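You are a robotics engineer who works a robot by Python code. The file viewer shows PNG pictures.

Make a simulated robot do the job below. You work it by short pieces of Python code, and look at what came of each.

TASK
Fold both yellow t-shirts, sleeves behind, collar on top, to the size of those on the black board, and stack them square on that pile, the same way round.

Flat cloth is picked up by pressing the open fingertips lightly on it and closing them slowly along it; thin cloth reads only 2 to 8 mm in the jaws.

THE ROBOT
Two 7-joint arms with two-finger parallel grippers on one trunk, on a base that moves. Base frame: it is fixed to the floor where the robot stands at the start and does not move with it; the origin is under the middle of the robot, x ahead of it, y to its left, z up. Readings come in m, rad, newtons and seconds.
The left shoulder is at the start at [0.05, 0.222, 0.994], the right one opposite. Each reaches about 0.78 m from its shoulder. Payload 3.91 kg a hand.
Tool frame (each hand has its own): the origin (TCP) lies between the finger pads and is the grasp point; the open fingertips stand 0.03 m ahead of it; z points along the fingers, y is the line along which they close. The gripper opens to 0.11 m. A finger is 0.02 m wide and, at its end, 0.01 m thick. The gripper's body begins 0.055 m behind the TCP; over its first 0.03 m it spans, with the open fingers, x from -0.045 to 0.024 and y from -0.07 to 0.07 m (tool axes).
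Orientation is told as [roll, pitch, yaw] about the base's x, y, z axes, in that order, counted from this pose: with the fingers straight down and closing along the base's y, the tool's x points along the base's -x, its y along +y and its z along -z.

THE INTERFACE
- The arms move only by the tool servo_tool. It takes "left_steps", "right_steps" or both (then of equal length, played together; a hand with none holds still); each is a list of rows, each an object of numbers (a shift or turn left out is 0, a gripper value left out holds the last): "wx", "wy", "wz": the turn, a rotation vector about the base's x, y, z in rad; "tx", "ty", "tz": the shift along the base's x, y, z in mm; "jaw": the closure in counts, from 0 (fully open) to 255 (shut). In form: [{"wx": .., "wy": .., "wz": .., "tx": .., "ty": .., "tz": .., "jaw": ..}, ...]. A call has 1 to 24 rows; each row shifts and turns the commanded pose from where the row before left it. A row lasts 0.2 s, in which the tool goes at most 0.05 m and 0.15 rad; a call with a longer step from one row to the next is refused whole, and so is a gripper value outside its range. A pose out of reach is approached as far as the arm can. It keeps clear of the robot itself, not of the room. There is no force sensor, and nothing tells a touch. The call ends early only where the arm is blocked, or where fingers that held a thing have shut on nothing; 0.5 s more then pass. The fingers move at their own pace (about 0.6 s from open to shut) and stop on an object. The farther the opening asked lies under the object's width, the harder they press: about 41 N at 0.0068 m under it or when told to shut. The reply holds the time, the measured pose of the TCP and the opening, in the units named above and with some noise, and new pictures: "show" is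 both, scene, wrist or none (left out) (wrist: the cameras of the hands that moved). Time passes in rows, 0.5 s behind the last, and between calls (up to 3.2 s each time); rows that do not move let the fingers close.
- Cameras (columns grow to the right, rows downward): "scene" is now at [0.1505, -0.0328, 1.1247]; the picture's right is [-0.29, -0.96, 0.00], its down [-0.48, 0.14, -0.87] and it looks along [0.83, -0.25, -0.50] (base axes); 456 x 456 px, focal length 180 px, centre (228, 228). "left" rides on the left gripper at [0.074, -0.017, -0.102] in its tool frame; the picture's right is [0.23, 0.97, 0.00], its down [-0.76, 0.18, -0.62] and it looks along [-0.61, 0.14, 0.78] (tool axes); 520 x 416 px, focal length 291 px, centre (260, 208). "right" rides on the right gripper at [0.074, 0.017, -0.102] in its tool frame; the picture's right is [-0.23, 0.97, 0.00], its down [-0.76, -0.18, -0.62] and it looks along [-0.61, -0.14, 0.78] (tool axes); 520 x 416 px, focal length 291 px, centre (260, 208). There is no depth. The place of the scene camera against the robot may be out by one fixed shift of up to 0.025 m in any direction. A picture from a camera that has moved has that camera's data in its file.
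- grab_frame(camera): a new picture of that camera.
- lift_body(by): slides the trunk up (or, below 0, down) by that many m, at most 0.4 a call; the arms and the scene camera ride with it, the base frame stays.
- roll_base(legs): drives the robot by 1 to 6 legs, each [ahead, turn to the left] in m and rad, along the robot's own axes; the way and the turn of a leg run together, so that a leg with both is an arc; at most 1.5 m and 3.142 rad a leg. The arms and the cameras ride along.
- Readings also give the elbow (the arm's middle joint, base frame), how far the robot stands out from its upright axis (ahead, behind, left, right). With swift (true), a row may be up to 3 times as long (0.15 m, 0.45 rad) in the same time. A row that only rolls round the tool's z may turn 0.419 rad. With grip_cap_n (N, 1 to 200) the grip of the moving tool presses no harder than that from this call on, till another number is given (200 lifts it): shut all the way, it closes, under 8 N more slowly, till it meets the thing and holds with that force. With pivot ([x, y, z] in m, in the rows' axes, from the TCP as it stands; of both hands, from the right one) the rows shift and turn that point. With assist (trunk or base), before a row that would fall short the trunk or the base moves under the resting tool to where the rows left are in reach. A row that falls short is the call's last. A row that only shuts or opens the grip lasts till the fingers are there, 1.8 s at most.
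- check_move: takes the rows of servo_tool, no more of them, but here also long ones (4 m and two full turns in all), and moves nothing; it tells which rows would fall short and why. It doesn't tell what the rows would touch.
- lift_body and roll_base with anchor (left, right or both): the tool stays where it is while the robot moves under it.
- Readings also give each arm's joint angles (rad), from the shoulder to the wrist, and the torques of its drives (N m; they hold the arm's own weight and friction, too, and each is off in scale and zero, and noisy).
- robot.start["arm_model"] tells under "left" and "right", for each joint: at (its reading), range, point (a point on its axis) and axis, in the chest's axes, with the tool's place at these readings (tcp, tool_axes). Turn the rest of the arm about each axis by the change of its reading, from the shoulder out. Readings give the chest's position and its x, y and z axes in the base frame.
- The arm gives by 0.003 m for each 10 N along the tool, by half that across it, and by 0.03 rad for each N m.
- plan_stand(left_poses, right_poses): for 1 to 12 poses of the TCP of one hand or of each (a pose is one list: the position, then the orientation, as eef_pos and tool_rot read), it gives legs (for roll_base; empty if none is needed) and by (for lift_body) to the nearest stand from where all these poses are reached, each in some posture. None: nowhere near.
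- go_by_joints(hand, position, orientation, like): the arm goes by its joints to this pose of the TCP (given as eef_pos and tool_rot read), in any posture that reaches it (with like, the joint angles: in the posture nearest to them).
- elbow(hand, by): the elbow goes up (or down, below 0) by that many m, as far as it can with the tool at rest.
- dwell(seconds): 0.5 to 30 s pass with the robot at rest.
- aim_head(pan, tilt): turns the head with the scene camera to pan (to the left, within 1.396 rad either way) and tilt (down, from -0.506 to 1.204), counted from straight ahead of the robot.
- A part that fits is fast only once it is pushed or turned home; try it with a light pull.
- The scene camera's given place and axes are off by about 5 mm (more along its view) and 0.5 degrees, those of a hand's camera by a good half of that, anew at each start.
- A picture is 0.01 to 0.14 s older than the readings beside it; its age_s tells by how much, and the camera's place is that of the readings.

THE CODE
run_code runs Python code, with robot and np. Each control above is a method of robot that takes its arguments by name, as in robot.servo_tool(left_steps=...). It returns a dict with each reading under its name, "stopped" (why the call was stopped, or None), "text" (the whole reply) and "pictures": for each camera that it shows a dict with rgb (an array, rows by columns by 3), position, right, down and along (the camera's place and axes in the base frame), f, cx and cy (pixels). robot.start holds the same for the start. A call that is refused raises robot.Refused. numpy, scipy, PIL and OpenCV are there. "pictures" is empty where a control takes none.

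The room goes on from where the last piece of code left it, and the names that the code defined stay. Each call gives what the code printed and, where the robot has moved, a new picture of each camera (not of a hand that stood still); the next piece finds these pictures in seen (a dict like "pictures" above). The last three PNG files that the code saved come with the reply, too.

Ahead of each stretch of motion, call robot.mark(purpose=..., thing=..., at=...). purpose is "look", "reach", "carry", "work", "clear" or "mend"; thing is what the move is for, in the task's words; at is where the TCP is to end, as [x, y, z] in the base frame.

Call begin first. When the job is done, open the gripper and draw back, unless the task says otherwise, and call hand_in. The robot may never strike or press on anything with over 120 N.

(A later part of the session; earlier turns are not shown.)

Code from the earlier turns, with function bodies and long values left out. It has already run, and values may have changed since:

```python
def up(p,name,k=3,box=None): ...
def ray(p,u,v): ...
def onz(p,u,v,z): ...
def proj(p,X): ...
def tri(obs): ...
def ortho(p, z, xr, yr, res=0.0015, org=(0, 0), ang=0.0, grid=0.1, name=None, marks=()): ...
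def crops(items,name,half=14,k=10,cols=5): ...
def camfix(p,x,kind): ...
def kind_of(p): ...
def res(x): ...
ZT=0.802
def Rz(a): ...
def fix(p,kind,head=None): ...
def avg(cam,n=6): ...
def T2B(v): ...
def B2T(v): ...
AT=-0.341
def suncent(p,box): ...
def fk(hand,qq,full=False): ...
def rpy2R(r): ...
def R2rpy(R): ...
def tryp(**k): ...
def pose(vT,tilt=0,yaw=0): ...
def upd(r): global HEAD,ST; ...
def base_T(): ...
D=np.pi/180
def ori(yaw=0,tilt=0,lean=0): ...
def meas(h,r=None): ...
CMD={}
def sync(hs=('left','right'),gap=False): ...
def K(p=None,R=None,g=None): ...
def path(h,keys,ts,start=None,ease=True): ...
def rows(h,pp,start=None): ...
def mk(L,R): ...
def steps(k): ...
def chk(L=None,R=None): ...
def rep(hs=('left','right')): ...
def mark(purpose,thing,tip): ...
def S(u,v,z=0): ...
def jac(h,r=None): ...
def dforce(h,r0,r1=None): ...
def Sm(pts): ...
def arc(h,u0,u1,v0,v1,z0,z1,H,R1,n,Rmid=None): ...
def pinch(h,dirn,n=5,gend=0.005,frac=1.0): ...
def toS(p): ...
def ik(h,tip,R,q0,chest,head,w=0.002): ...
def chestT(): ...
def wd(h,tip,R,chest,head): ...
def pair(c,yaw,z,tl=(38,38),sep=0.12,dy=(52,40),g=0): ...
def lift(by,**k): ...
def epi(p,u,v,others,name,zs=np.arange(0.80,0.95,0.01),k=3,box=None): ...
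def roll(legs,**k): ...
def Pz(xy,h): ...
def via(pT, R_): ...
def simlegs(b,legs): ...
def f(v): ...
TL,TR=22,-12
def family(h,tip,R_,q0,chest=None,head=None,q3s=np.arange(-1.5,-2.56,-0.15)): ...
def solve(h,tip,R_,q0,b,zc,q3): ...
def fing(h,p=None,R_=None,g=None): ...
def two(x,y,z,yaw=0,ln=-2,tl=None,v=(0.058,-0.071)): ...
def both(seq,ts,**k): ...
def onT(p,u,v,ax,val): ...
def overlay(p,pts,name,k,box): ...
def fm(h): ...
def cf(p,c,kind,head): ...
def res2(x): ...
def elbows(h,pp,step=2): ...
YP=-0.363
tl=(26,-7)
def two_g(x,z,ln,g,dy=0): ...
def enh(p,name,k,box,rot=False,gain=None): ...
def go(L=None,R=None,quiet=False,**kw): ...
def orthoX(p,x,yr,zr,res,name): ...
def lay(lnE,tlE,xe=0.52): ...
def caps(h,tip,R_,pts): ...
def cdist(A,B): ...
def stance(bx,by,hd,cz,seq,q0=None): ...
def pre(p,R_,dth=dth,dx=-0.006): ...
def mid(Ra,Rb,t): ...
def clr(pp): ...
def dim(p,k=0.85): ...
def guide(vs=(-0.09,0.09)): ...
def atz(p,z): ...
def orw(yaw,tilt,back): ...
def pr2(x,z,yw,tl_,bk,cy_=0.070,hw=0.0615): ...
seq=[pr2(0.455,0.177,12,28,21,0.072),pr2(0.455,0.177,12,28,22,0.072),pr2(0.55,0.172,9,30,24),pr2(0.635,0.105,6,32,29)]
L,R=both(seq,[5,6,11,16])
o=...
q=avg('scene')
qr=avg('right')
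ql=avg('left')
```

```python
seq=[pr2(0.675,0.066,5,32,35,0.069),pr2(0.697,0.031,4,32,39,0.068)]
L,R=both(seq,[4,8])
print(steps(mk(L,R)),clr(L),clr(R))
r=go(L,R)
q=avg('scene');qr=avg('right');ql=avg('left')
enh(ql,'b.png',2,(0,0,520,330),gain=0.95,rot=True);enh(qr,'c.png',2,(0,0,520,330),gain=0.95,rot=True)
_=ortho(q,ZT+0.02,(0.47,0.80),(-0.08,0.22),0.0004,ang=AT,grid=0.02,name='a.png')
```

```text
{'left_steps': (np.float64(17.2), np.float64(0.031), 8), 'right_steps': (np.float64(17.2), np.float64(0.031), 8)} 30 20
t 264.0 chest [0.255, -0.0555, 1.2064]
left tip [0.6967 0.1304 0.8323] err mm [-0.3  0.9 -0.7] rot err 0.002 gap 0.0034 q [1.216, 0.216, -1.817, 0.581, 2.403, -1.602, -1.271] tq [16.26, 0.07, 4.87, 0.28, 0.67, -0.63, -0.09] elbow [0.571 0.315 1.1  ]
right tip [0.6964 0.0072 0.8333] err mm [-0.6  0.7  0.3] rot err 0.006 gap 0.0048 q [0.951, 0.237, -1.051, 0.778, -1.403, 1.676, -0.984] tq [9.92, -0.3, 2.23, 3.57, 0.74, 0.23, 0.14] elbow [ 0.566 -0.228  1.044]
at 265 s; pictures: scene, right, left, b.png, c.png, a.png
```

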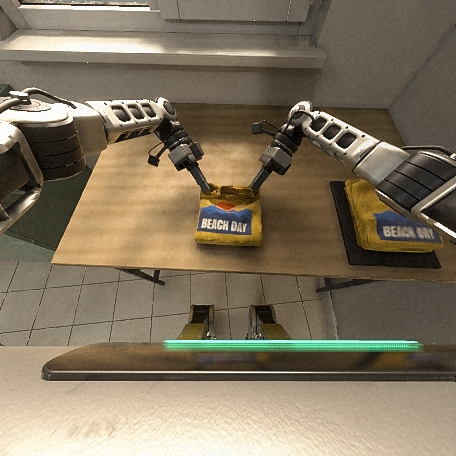

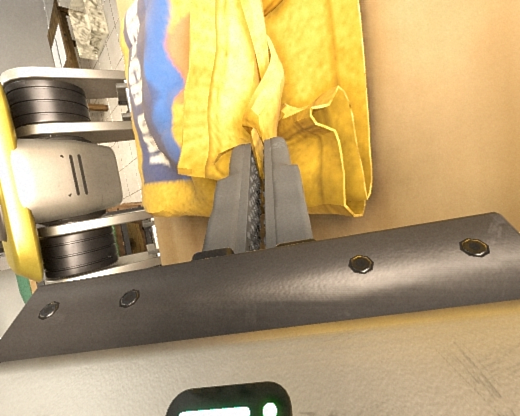

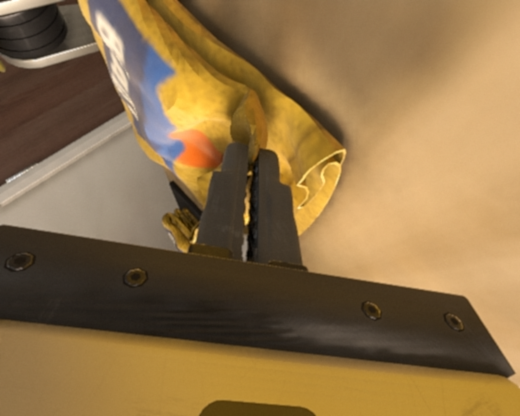

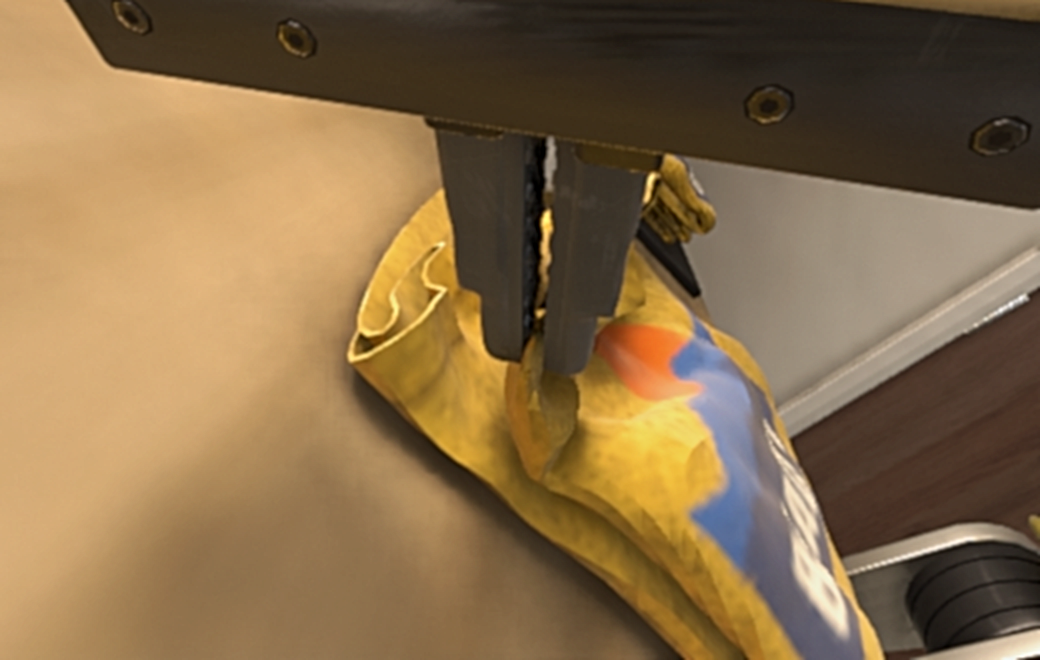

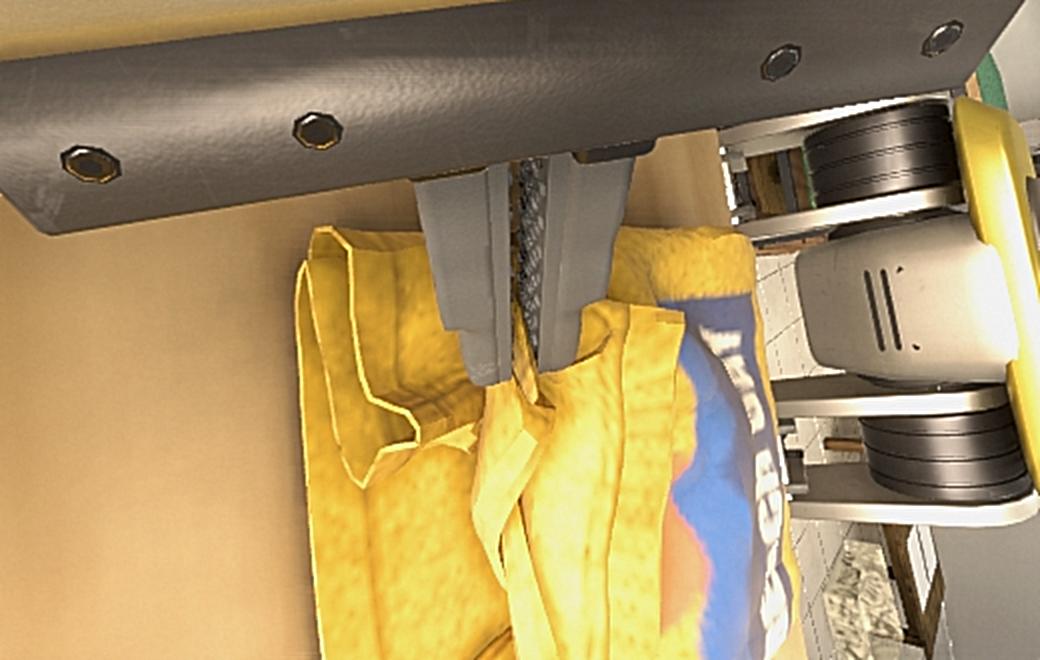

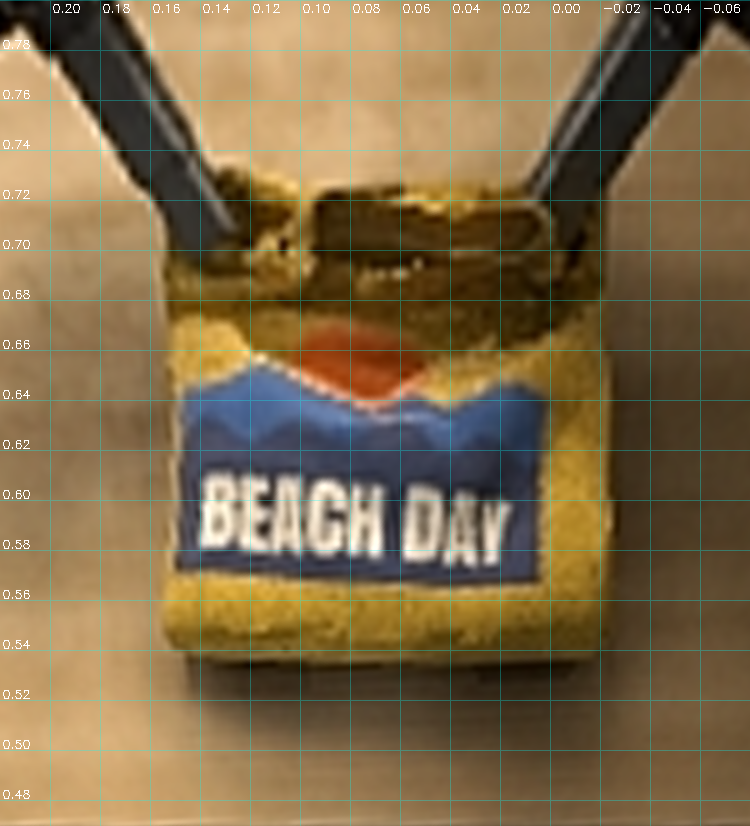

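```python
def pr3(x,z,tlL,tlR,bk,g,cy_=0.068,hw=0.0615,yw=0): return K((x,cy_+hw,ZT+z),orw(-90-yw,tlL,bk),g),K((x,cy_-hw,ZT+z),orw(-90+yw,-tlR,bk),g)
seq=[pr3(0.704,0.031,31,31,33,0.02,yw=3),pr3(0.722,0.027,27,25,16,0.022,hw=0.059,yw=2),pr3(0.752,0.024,24,19,2,0.022,hw=0.058),pr3(0.764,0.042,23,16,0,0.026,hw=0.06),pr3(0.735,0.085,22,13,4,0.045,hw=0.064)]
L,R=both(seq,[2,5,9,11,15])
for h,pp in (('left',L),('right',R)):
    print(h,[tuple(int(1000*(min(c[2] for c in f_)-ZT)) for f_ in fing(h,p_,R_,max(g,0.003))) for p_,R_,g in pp])
o,_=stance(*base_T()[:2],base_T()[2]/D,1.207,[((l[0],l[1]),(r_[0],r_[1])) for l,r_ in zip(L,R)],{h:np.array(ST[h+'_joint angles']) for h in CMD})
print([x[6] for x in o],steps(mk(L,R)),clr(L),clr(R))
mark('work','second yellow t-shirt: stroke the collar flat',L[8][0])
r=go(L,R)
q=avg('scene');qr=avg('right');ql=avg('left')
enh(ql,'b.png',2,(0,0,520,330),gain=0.95,rot=True);enh(qr,'c.png',2,(0,0,520,330),gain=0.95,rot=True)
_=ortho(q,ZT+0.02,(0.47,0.80),(-0.08,0.22),0.0004,ang=AT,grid=0.02,name='a.png')
```

```text
left [(17, 29), (15, 31), (16, 30), (16, 27), (16, 25), (17, 23), (17, 22), (18, 20), (19, 20), (26, 26), (38, 38), (49, 49), (61, 63), (72, 75), (78, 82)]
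right [(17, 29), (15, 31), (16, 30), (16, 28), (17, 25), (17, 24), (18, 22), (19, 21), (20, 21), (27, 27), (39, 39), (50, 51), (62, 64), (73, 77), (80, 84)]
[0.083, 0.083, 0.082, 0.08, 0.078, 0.077, 0.071, 0.066, 0.062, 0.058, 0.056, 0.055, 0.054, 0.054, 0.054] {'left_steps': (np.float64(15.3), np.float64(0.115), 15), 'right_steps': (np.float64(15.3), np.float64(0.12), 15)} 34 25
t 268.0 chest [0.2551, -0.0555, 1.2061]
left tip [0.7348 0.1329 0.8865] err mm [-0.2  0.9 -0.5] rot err 0.006 gap 0.0448 q [1.574, 0.529, -1.97, 1.443, 1.993, -0.951, -0.876] tq [14.87, -0.08, 7.19, 0.26, 0.35, 0.15, -0.18] elbow [0.558 0.404 1.199]
right tip [0.7354 0.0036 0.8873] err mm [ 0.4 -0.4  0.3] rot err 0.004 gap 0.0454 q [1.094, 0.407, -1.21, 1.447, -1.843, 1.511, -0.571] tq [9.95, -1.85, 3.46, 2.25, 0.37, -0.16, 0.02] elbow [ 0.576 -0.275  1.084]
at 268 s; pictures: scene, right, left, b.png, c.png, a.png
```

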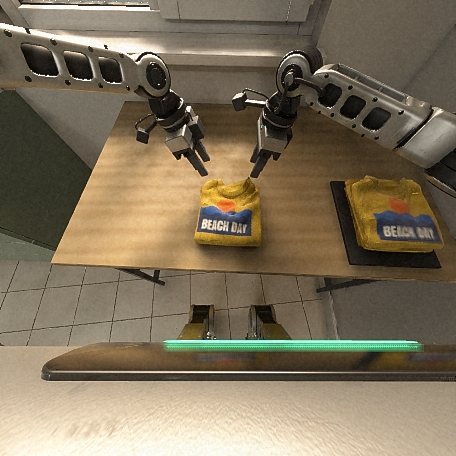

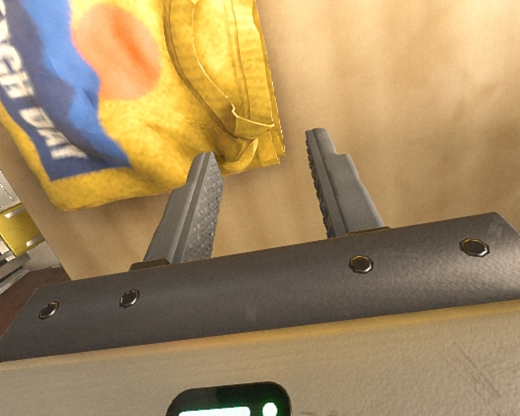

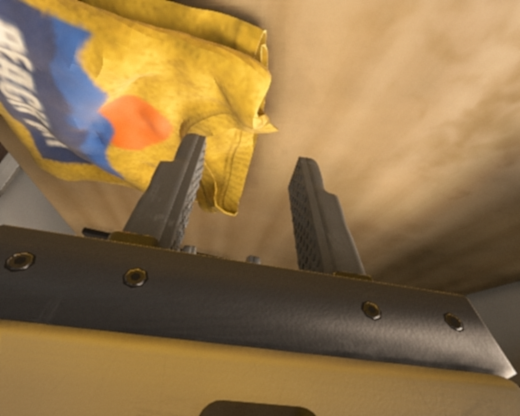

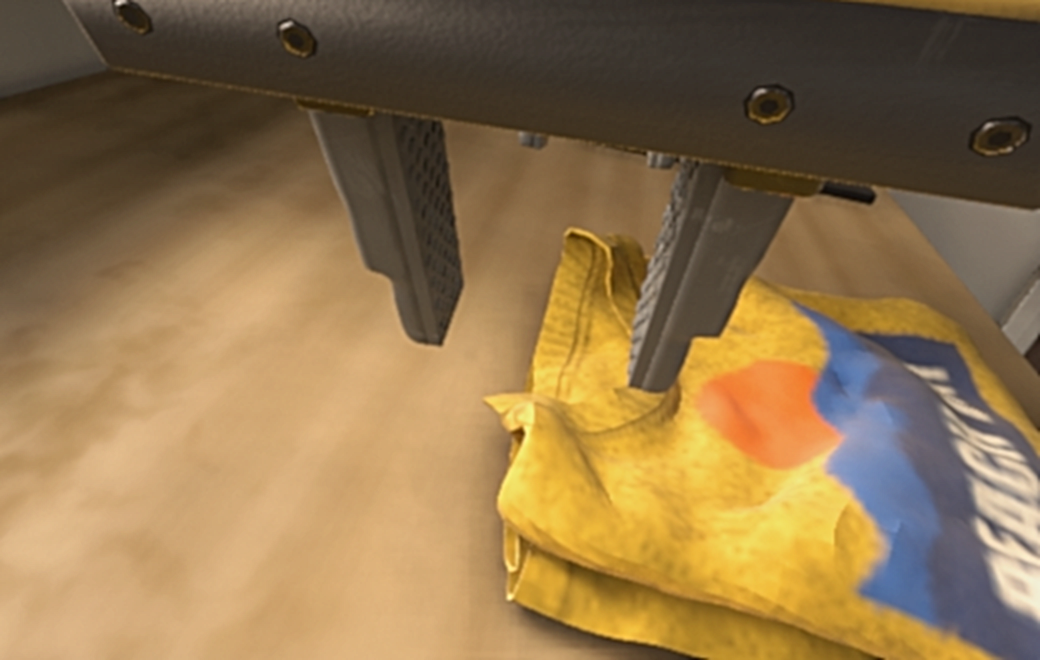

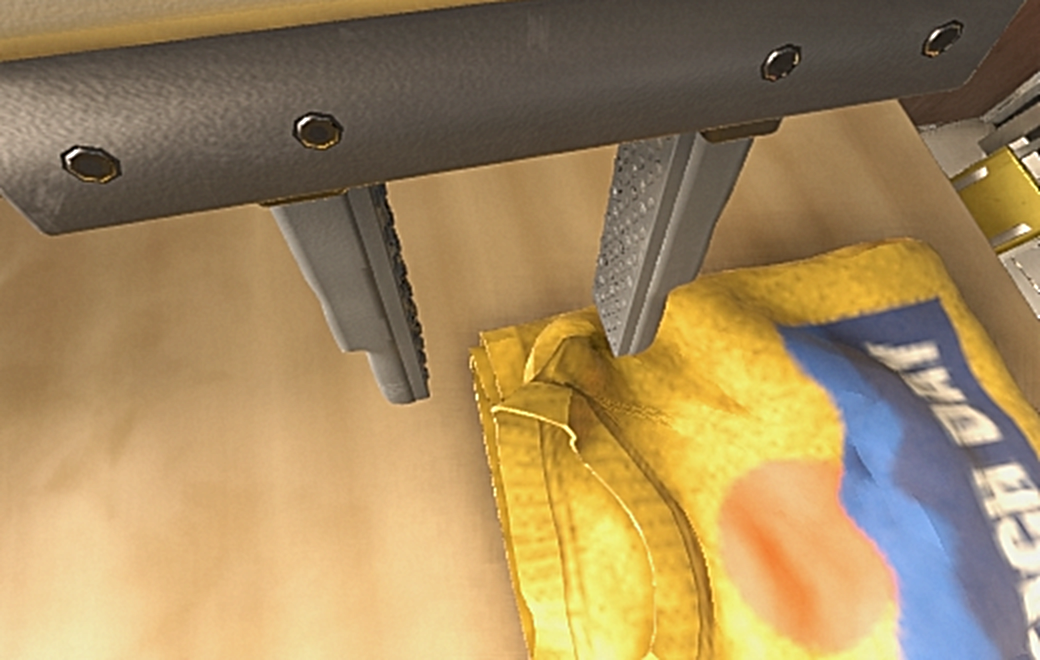

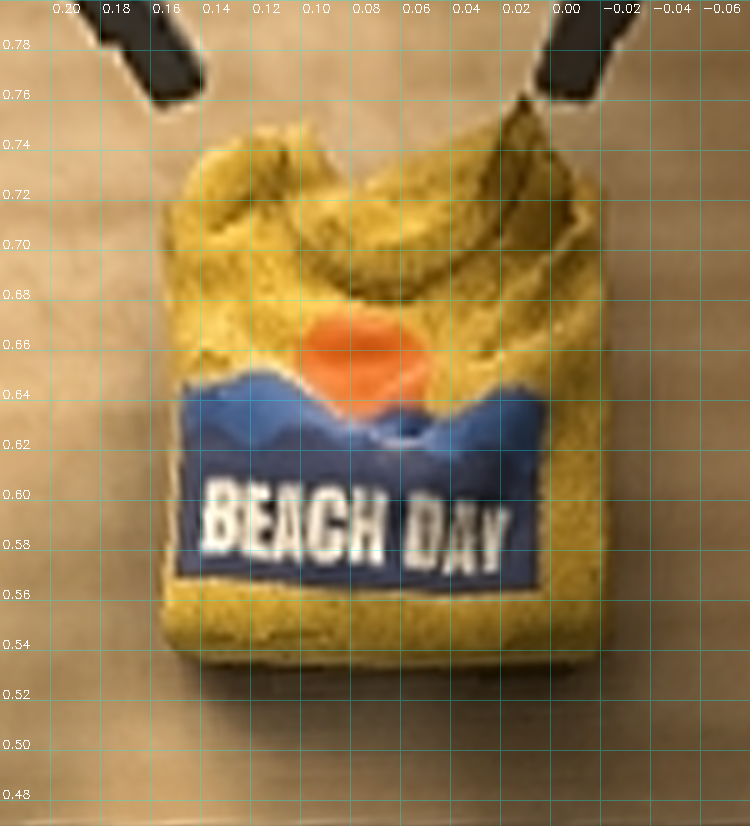

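```python
for nm,o in [('R neck',[(qr,520-495/2,330-408/2),(ql,520-568/2,330-231/2)]),('R print corner',[(qr,520-941/2,330-298/2),(q,249.5,236.5)])]:
    X,e=tri(o);print(nm,np.round(B2T(X),4),np.round(e,4))
print('R hem corner',np.round(B2T(onz(qr,520-473/2,330-350/2,ZT+0.006)),4),np.round(B2T(onz(qr,520-481/2,330-333/2,ZT+0.015)),4))
print('L hem corner',np.round(B2T(onz(ql,520-510/2,330-598/2,ZT+0.007)),4), 'L shoulder',np.round(B2T(onz(ql,520-503/2,330-510/2,ZT+0.03)),4))
_=ortho(dim(qr),ZT+0.015,(0.52,0.78),(-0.06,0.14),0.0003,ang=AT,grid=0.02,name='a.png')
_=ortho(dim(ql),ZT+0.015,(0.52,0.78),(0.0,0.2),0.0003,ang=AT,grid=0.02,name='b.png')
q=avg('scene',12)
_=ortho(q,0.865,(0.47,0.82),(-0.53,-0.2),0.0004,ang=AT,grid=0.02,name='c.png')
print(TL,TR,YP,tl)
```

```text
R neck [0.7393 0.0135 0.8515] [0.001 0.001]
R print corner [0.5564 0.0082 0.8364] [0.0028 0.0028]
R hem corner [ 0.737  -0.0173  0.808 ] [ 0.7337 -0.0207  0.817 ]
L hem corner [0.7272 0.1555 0.809 ] L shoulder [0.735  0.1455 0.832 ]
22 -12 -0.363 (26, -7)
at 268 s; pictures: a.png, b.png, c.png
```

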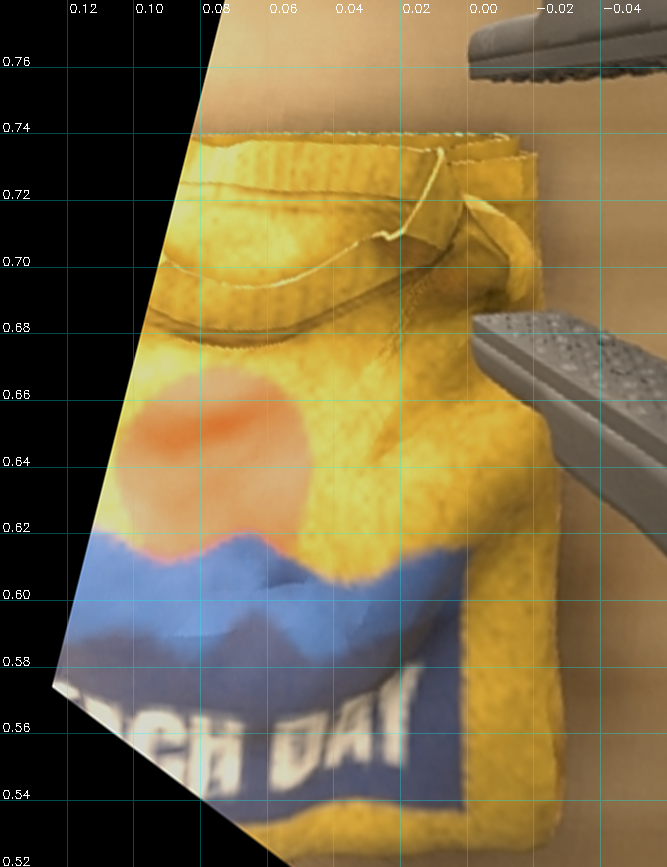

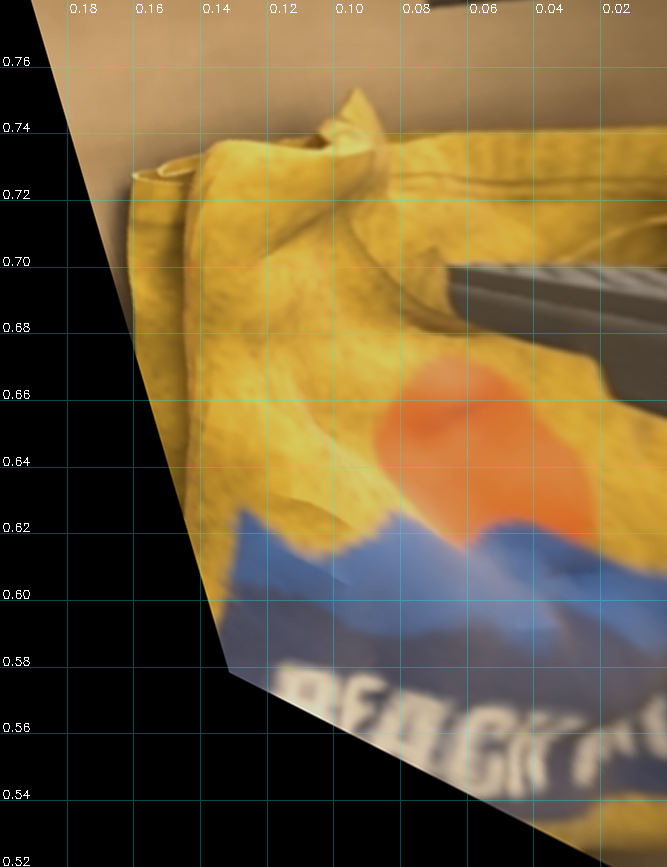

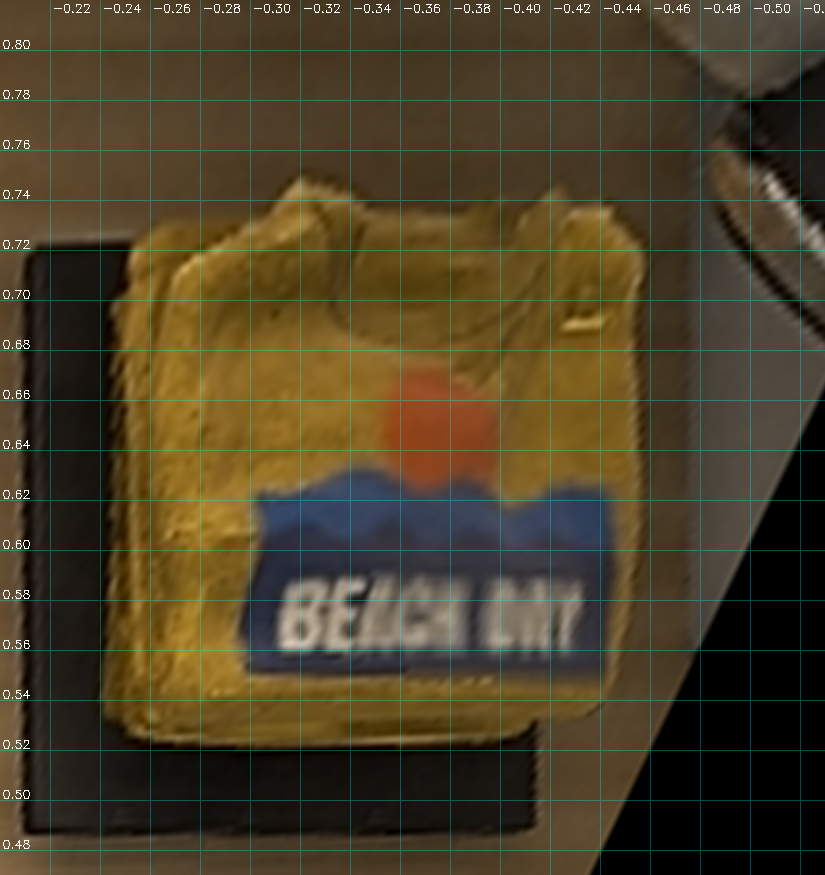

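```python
Rl=ori(-90,22,-8);Rr=ori(-90,-12,-8)
pl_=np.array([0.699,0.1265,ZT+0.0075]);pr_=np.array([0.699,-0.002,ZT+0.006])
print(Rl[:,1],Rl[:,2])
L=path('left',[K(pl_+[0.004,0.002,0.045],Rl,0.05),K(pl_+[0,0,0.01],Rl,0.05),K(pl_,Rl,0.05)],[3,6,8])
R=path('right',[K(pr_+[0.004,-0.001,0.048],Rr,0.05),K(pr_+[0,0,0.01],Rr,0.05),K(pr_,Rr,0.05)],[3,6,8])
print(clr(L),clr(R),steps(mk(L,R)))
mark('reach','second yellow t-shirt, folded: far corners',pl_)
r=go(L,R)
q=avg('scene');qr=avg('right');ql=avg('left')
enh(ql,'b.png',2,(0,0,520,300),rot=True,gain=0.95);enh(qr,'c.png',2,(0,0,520,300),rot=True,gain=0.95)
```

```text
[ 0.9903  0.     -0.1392] [-0.129  -0.3746 -0.9182]
66 69 {'left_steps': (np.float64(17.7), np.float64(0.031), 8), 'right_steps': (np.float64(17.4), np.float64(0.031), 8)}
t 270.4 chest [0.2541, -0.0552, 1.2056]
left tip [0.6993 0.1269 0.8129] err mm [0.3 0.4 3.4] rot err 0.011 gap 0.0504 q [1.433, 0.496, -2.021, 1.417, 1.965, -0.853, -0.887] tq [11.53, 0.36, 4.53, 0.57, -0.04, 0.04, -0.09] elbow [0.559 0.396 1.16 ]
right tip [ 0.6991 -0.0017  0.8098] err mm [0.1 0.3 1.8] rot err 0.009 gap 0.0479 q [0.962, 0.415, -1.278, 1.426, -1.89, 1.408, -0.595] tq [7.36, -0.46, 1.9, 3.22, 0.4, -0.06, 0.08] elbow [ 0.556 -0.278  1.05 ]
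at 271 s; pictures: scene, right, left, b.png, c.png
```

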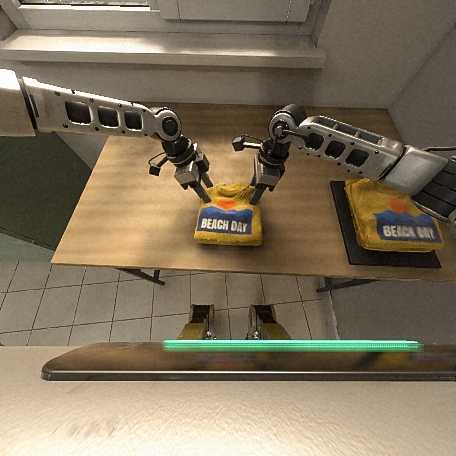

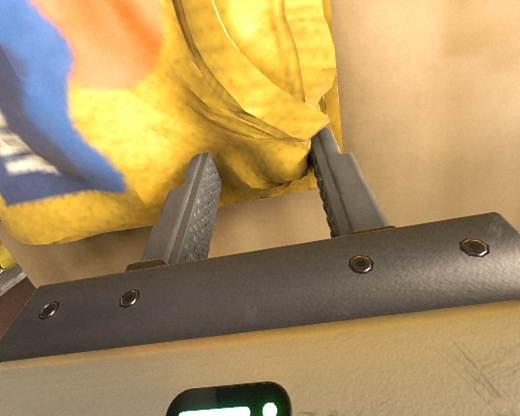

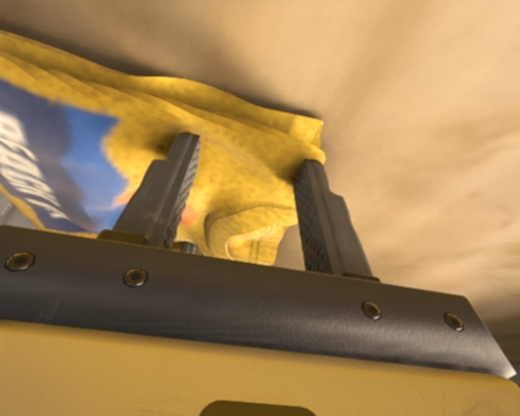

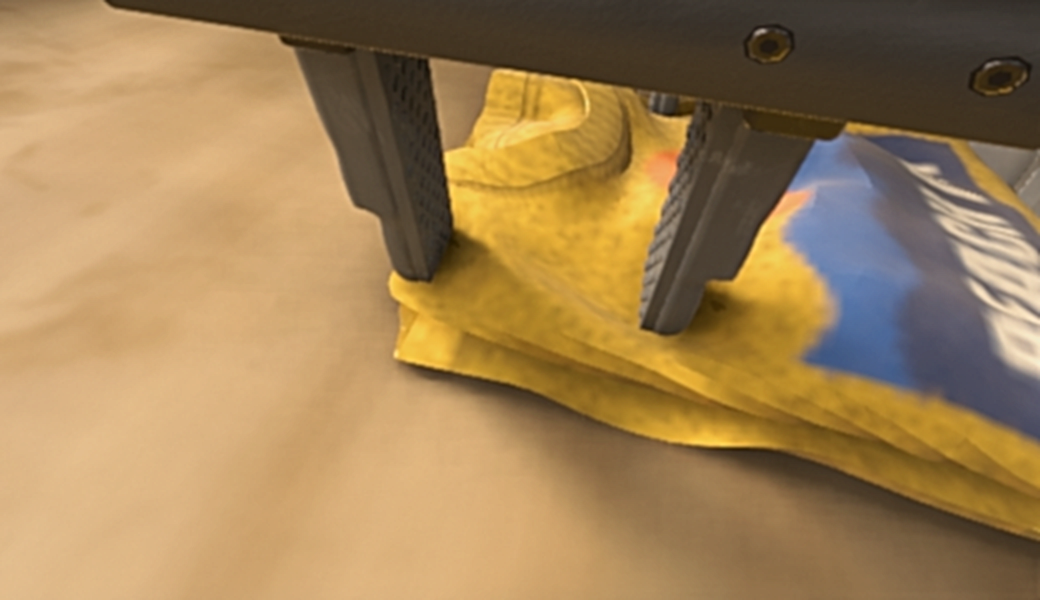

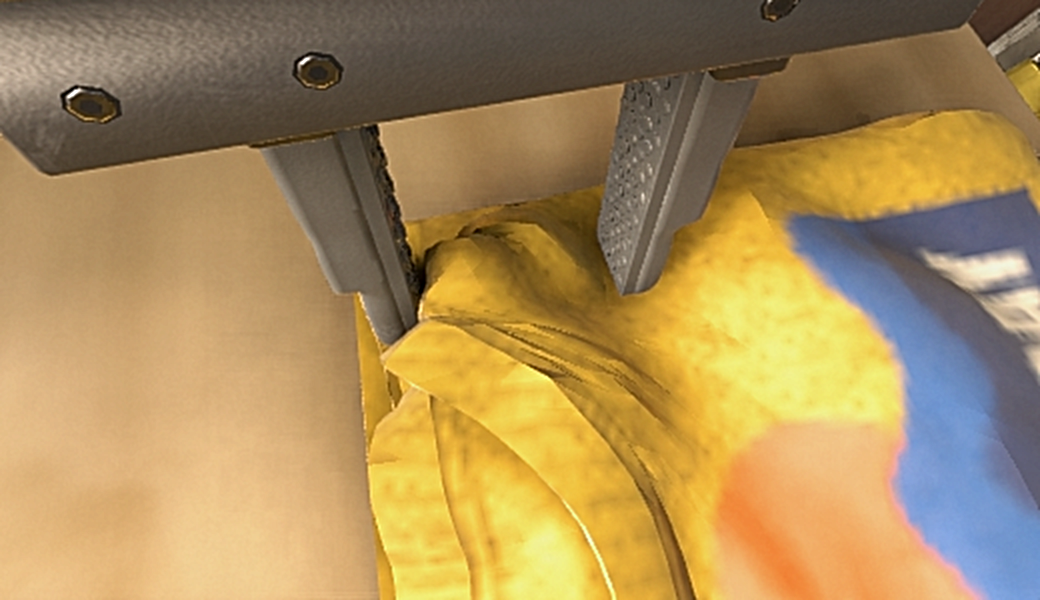

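```python
CMD['left']=(CMD['left'][0]+[0,0,0.0005],CMD['left'][1],CMD['left'][2])
L=pinch('left',(-1,0,0),6,gend=0.010,frac=0.8);R=pinch('right',(-1,0,0),6,gend=0.010,frac=0.8)
# keep the leaning far finger at its height as the jaws close
def lower(pp,g0): return [(p_-[0,0,(g0-max(g,0.010))/2*np.sin(8*D)*0.8],R_,g) for p_,R_,g in pp]
L=lower(L,0.05);R=lower(R,0.05)
r=go(L,R)
q=avg('scene');qr=avg('right');ql=avg('left')
enh(ql,'b.png',2,(0,0,520,300),rot=True,gain=0.95);enh(qr,'c.png',2,(0,0,520,300),rot=True,gain=0.95)
_=ortho(q,ZT+0.02,(0.47,0.80),(-0.08,0.22),0.0004,ang=AT,grid=0.02,name='a.png')
```

```text
t 277.9 chest [0.2544, -0.0553, 1.2059]
left tip [0.6848 0.1266 0.8113] err mm [1.8 0.1 3.5] rot err 0.011 gap 0.0045 q [1.456, 0.515, -2.065, 1.487, 1.953, -0.805, -0.852] tq [10.67, 0.16, 3.92, 1.02, 0.1, -0.43, -0.08] elbow [0.557 0.4   1.166]
right tip [ 0.6829 -0.0012  0.8081] err mm [-0.1  0.8  2.4] rot err 0.002 gap 0.0064 q [0.927, 0.433, -1.265, 1.492, -1.918, 1.424, -0.552] tq [6.94, -0.89, 2.02, 2.7, 0.3, 0.03, 0.03] elbow [ 0.549 -0.284  1.044]
at 278 s; pictures: scene, right, left, b.png, c.png, a.png
```

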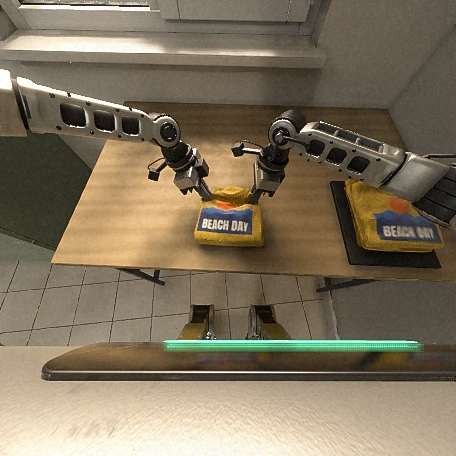

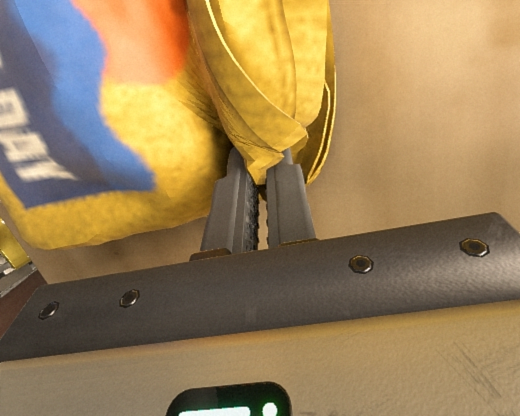

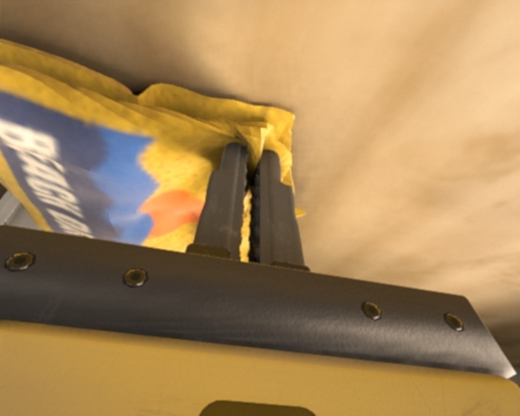

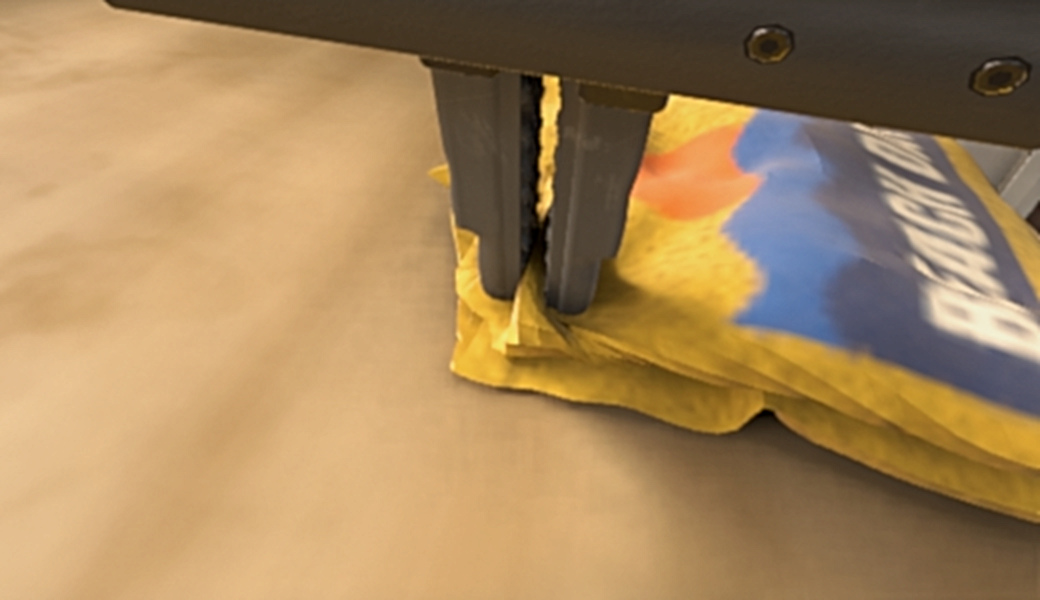

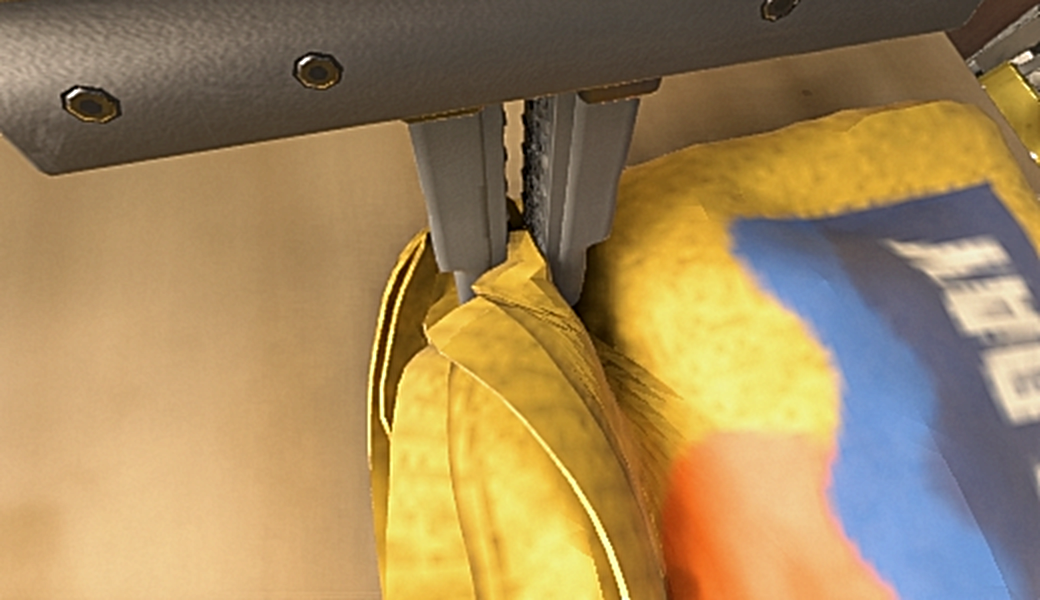

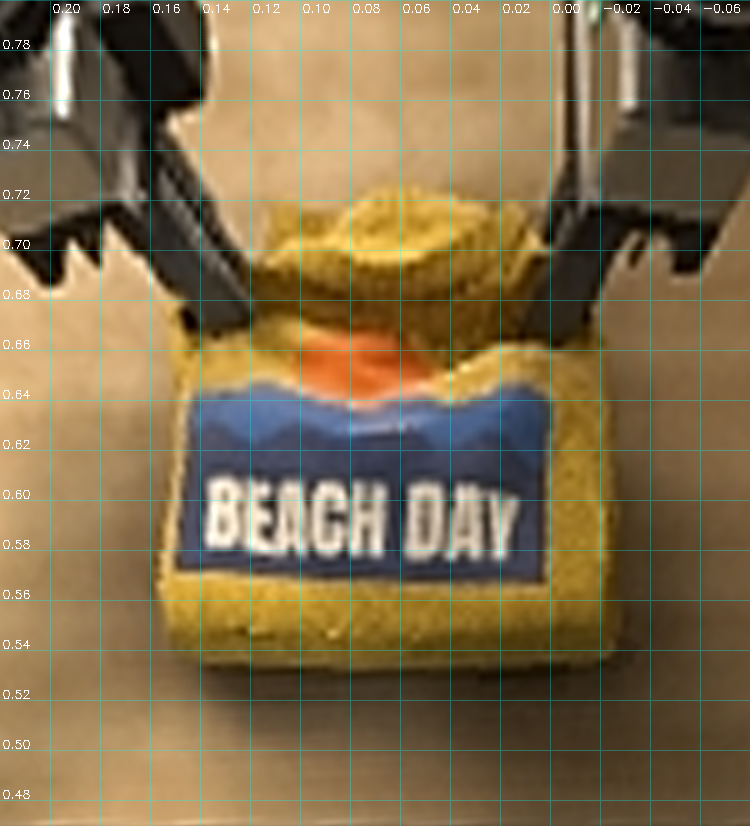

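```python
p0=CMD['left'][0].copy();print(p0)
gs=[0.014,0.022,0.030,0.038,0.046,0.052]
L=[(np.array([0.683+0.9*(g-0.010)/2,0.1265,p0[2]+0.0008+(g-0.010)/2*np.sin(8*D)]),Rl,g) for g in gs]
Rl2=ori(-90,20,0.5)
L+=path('left',[K((0.7015,0.128,ZT+0.0075),ori(-90,21,-2),0.052),K((0.7015,0.128,ZT+0.0048),Rl2,0.052)],[2,4],start=L[-1])
print([tuple(round(1000*(min(c[2] for c in f_)-ZT),1) for f_ in fing('left',p_,R_,g)) for p_,R_,g in L])
mark('mend','second yellow t-shirt, folded: take the lower half too at the left corner',L[-1][0])
r=go(L,None)
q=avg('scene');ql=avg('left')
enh(ql,'b.png',2,(0,0,520,300),rot=True,gain=0.95)
_=ortho(dim(ql),ZT+0.006,(0.56,0.78),(0.06,0.2),0.00025,ang=AT,grid=0.02,name='a.png')
```

```text
[0.683  0.1265 0.8078]
[(np.float64(0.8), np.float64(4.1)), (np.float64(0.8), np.float64(5.2)), (np.float64(0.8), np.float64(6.3)), (np.float64(0.8), np.float64(7.5)), (np.float64(0.8), np.float64(8.6)), (np.float64(0.8), np.float64(9.4)), (np.float64(1.9), np.float64(7.4)), (np.float64(2.7), np.float64(4.8)), (np.float64(2.3), np.float64(2.7)), (np.float64(1.6), np.float64(1.1))]
t 280.1 chest [0.2542, -0.0553, 1.206]
left tip [0.7012 0.1283 0.8102] err mm [-0.3  0.3  3.4] rot err 0.008 gap 0.0518 q [1.494, 0.51, -2.114, 1.545, 1.784, -0.698, -0.726] tq [12.81, -0.02, 4.62, 0.33, -0.31, 0.03, -0.17] elbow [0.558 0.4   1.175]
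at 280 s; pictures: scene, left, b.png, a.png
```

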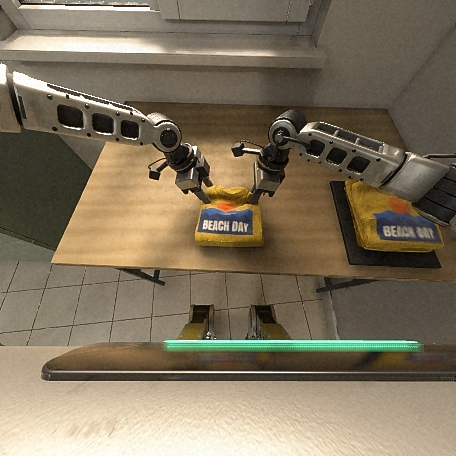

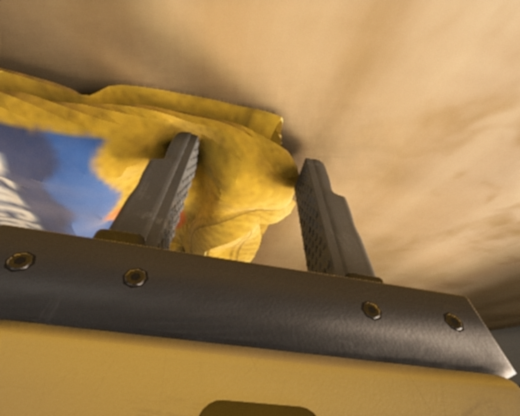

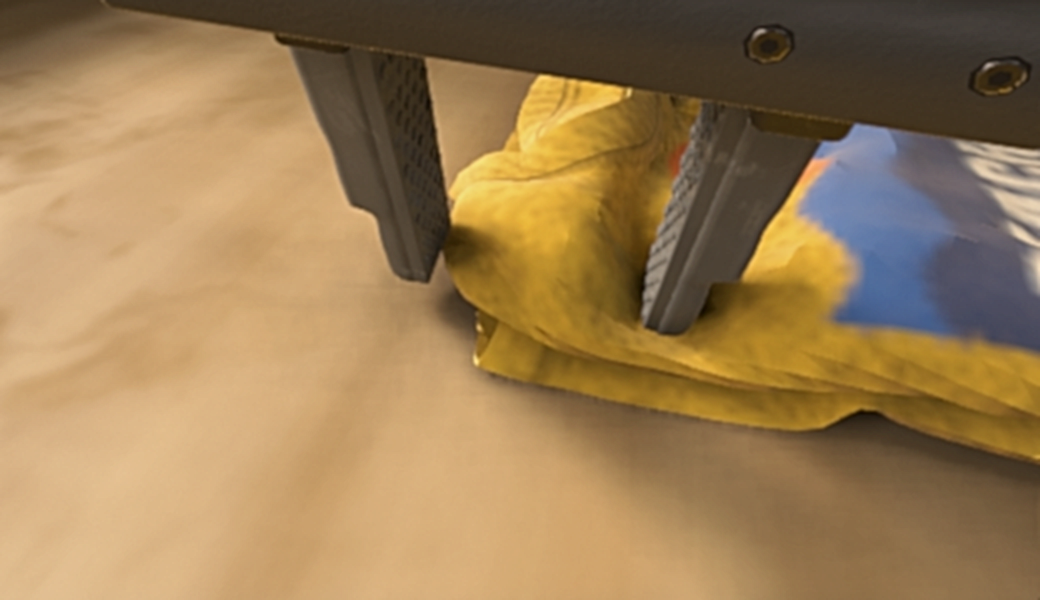

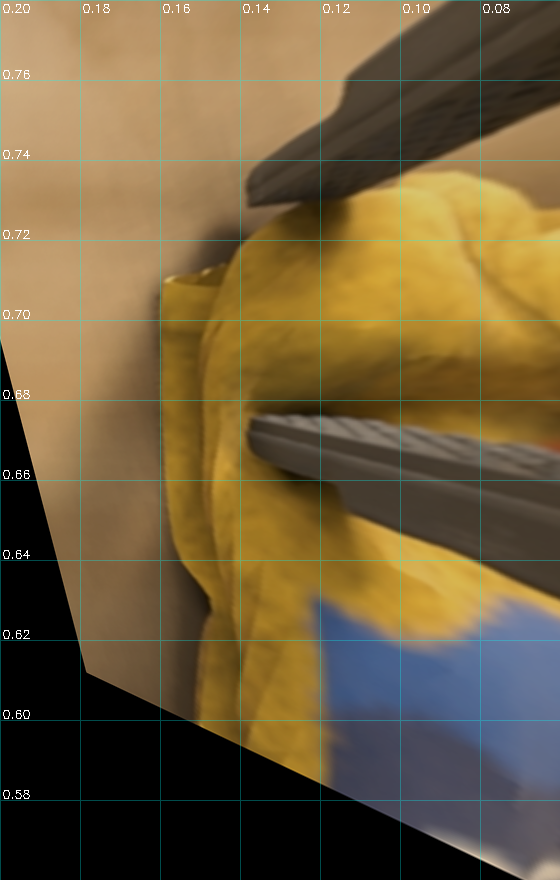

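```python
def scoop(xn,y,g,tilt,zf,zn):
    "near finger's face at xn; lowest corners of the far and near finger at zf, zn above the table"
    ln=-min(np.arcsin((zn-zf)/(g+0.01))/D,10);R_=ori(-90,tilt,ln)
    p_=np.array([xn+g/2,y,ZT]);lo=[min(c[2] for c in f_)-ZT for f_ in fing('left',p_,R_,g)]
    return p_+[0,0,zf-lo[0]],R_
gs=[0.052,0.052,0.045,0.038,0.031,0.025,0.019,0.014,0,0,0]
eff=[max(g,0.008) for g in gs];L=[]
for i,g in enumerate(gs):
    e=0.3*eff[i]+0.7*eff[min(i+1,len(gs)-1)]
    p_,R_=scoop(0.6755,0.129,e,17 if i==0 else 15,0.0 if i==0 else -0.0012,0.0022)
    L.append((p_,R_,g))
print([tuple(float(round(1000*(min(c[2] for c in f_)-ZT),1)) for f_ in fing('left',p_,R_,max(g,0.008))) for p_,R_,g in L],steps(mk(L,None)))
r=go(L,None)
q=avg('scene');ql=avg('left');qr=avg('right')
enh(ql,'b.png',2,(0,0,520,300),rot=True,gain=0.95)
enh(qr,'c.png',2,(0,0,520,300),rot=True,gain=0.95)
```

```text
[(0.0, 2.2), (-1.3, 2.3), (-1.4, 2.4), (-1.4, 2.4), (-1.4, 2.4), (-1.4, 2.4), (-1.4, 2.4), (-1.6, 2.6), (-1.2, 1.9), (-1.2, 1.9), (-1.2, 1.9)] {'left_steps': (np.float64(3.3), np.float64(0.069), 11)}
t 282.4 chest [0.2544, -0.0553, 1.2077]
left tip [0.681  0.1292 0.8088] err mm [1.5 0.2 3. ] rot err 0.008 gap 0.0095 q [1.489, 0.433, -2.107, 1.45, 1.927, -0.89, -0.764] tq [12.04, -0.65, 4.75, 0.74, 0.18, -0.26, -0.11] elbow [0.569 0.379 1.175]
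at 282 s; pictures: scene, left, b.png, c.png
```

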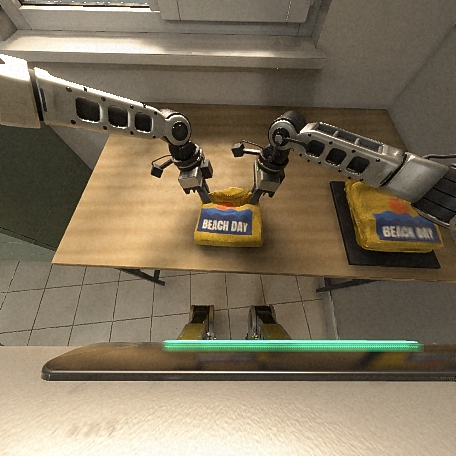

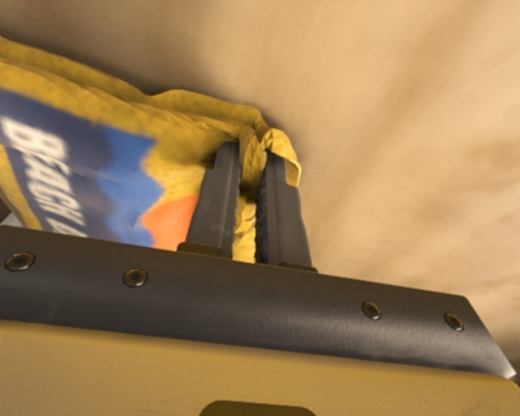

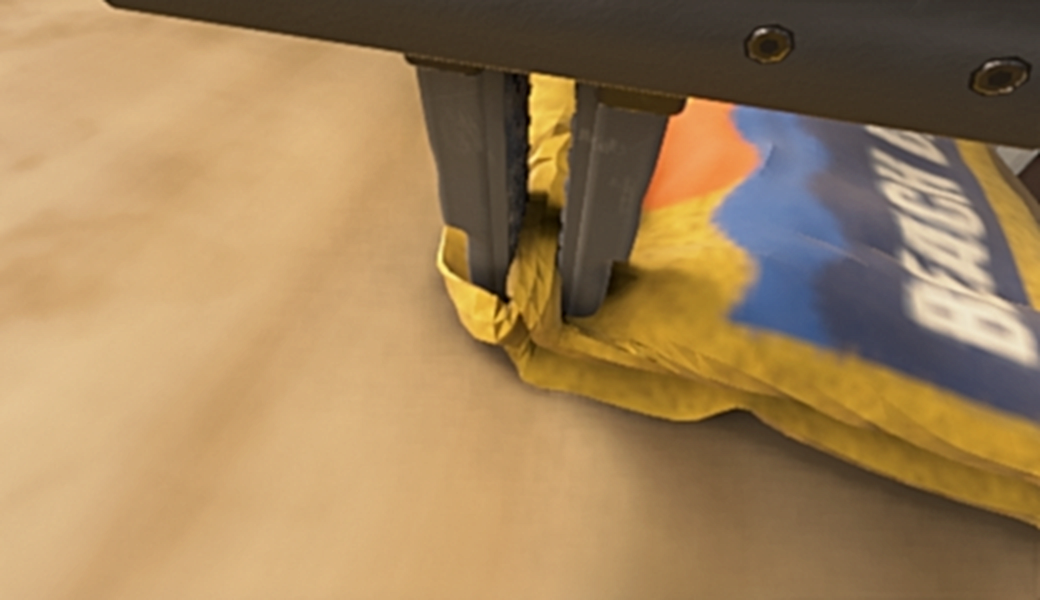

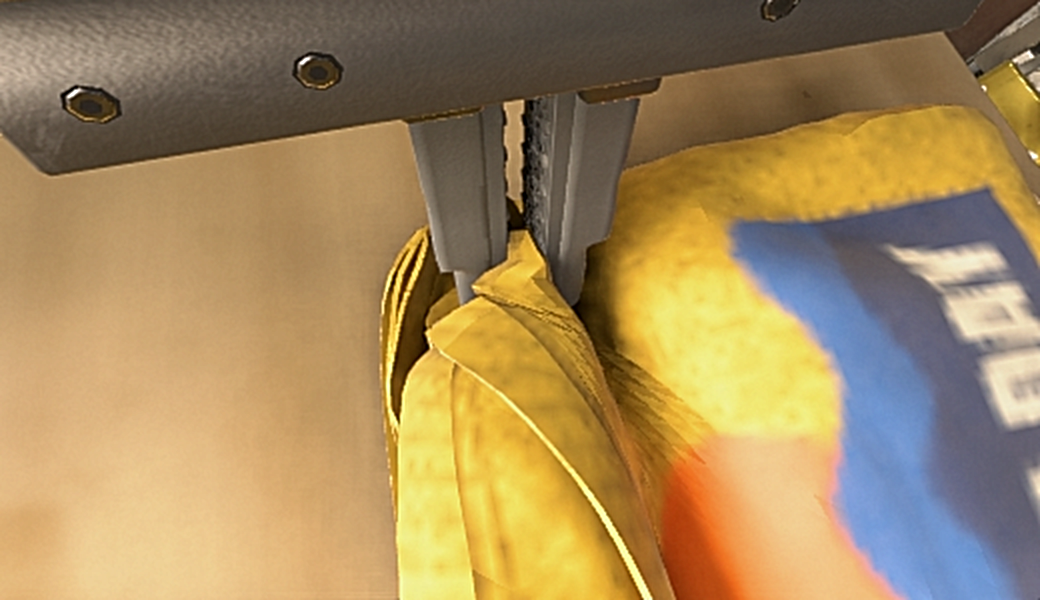

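```python
a=CMD['left'];b=CMD['right'];print(a[0],b[0])
L=path('left',[K((0.668,0.129,ZT+0.065),ori(-90,19,-4),0)],[5])
R=path('right',[K((0.671,-0.002,ZT+0.065),ori(-90,-11,-4),0)],[5])
mark('carry','second yellow t-shirt, folded: to the pile',(0.69,-0.30,0.885))
r=go(L,R)
q=avg('scene');ql=avg('left');qr=avg('right')
enh(ql,'b.png',2,(0,0,520,300),rot=True,gain=0.95)
enh(qr,'c.png',2,(0,0,520,300),rot=True,gain=0.95)
enh(q,'a.png',7,(170,160,290,265))
```

```text
[0.6795 0.129  0.8058] [ 0.683  -0.002   0.8058]
t 283.8 chest [0.2549, -0.0554, 1.2069]
left tip [0.6674 0.1297 0.8669] err mm [-0.6  0.7 -0.1] rot err 0.003 gap 0.0095 q [1.649, 0.571, -2.124, 1.735, 1.84, -0.808, -0.628] tq [13.83, 0.22, 7.19, 0.11, 0.25, 0.08, -0.15] elbow [0.551 0.415 1.217]
right tip [ 0.6702 -0.0018  0.8677] err mm [-0.8  0.2  0.7] rot err 0.005 gap 0.0062 q [0.995, 0.492, -1.241, 1.716, -1.922, 1.524, -0.4] tq [9.03, -0.65, 3.56, 2.76, 0.26, -0.19, 0.07] elbow [ 0.555 -0.3    1.065]
at 284 s; pictures: scene, right, left, b.png, c.png, a.png
```

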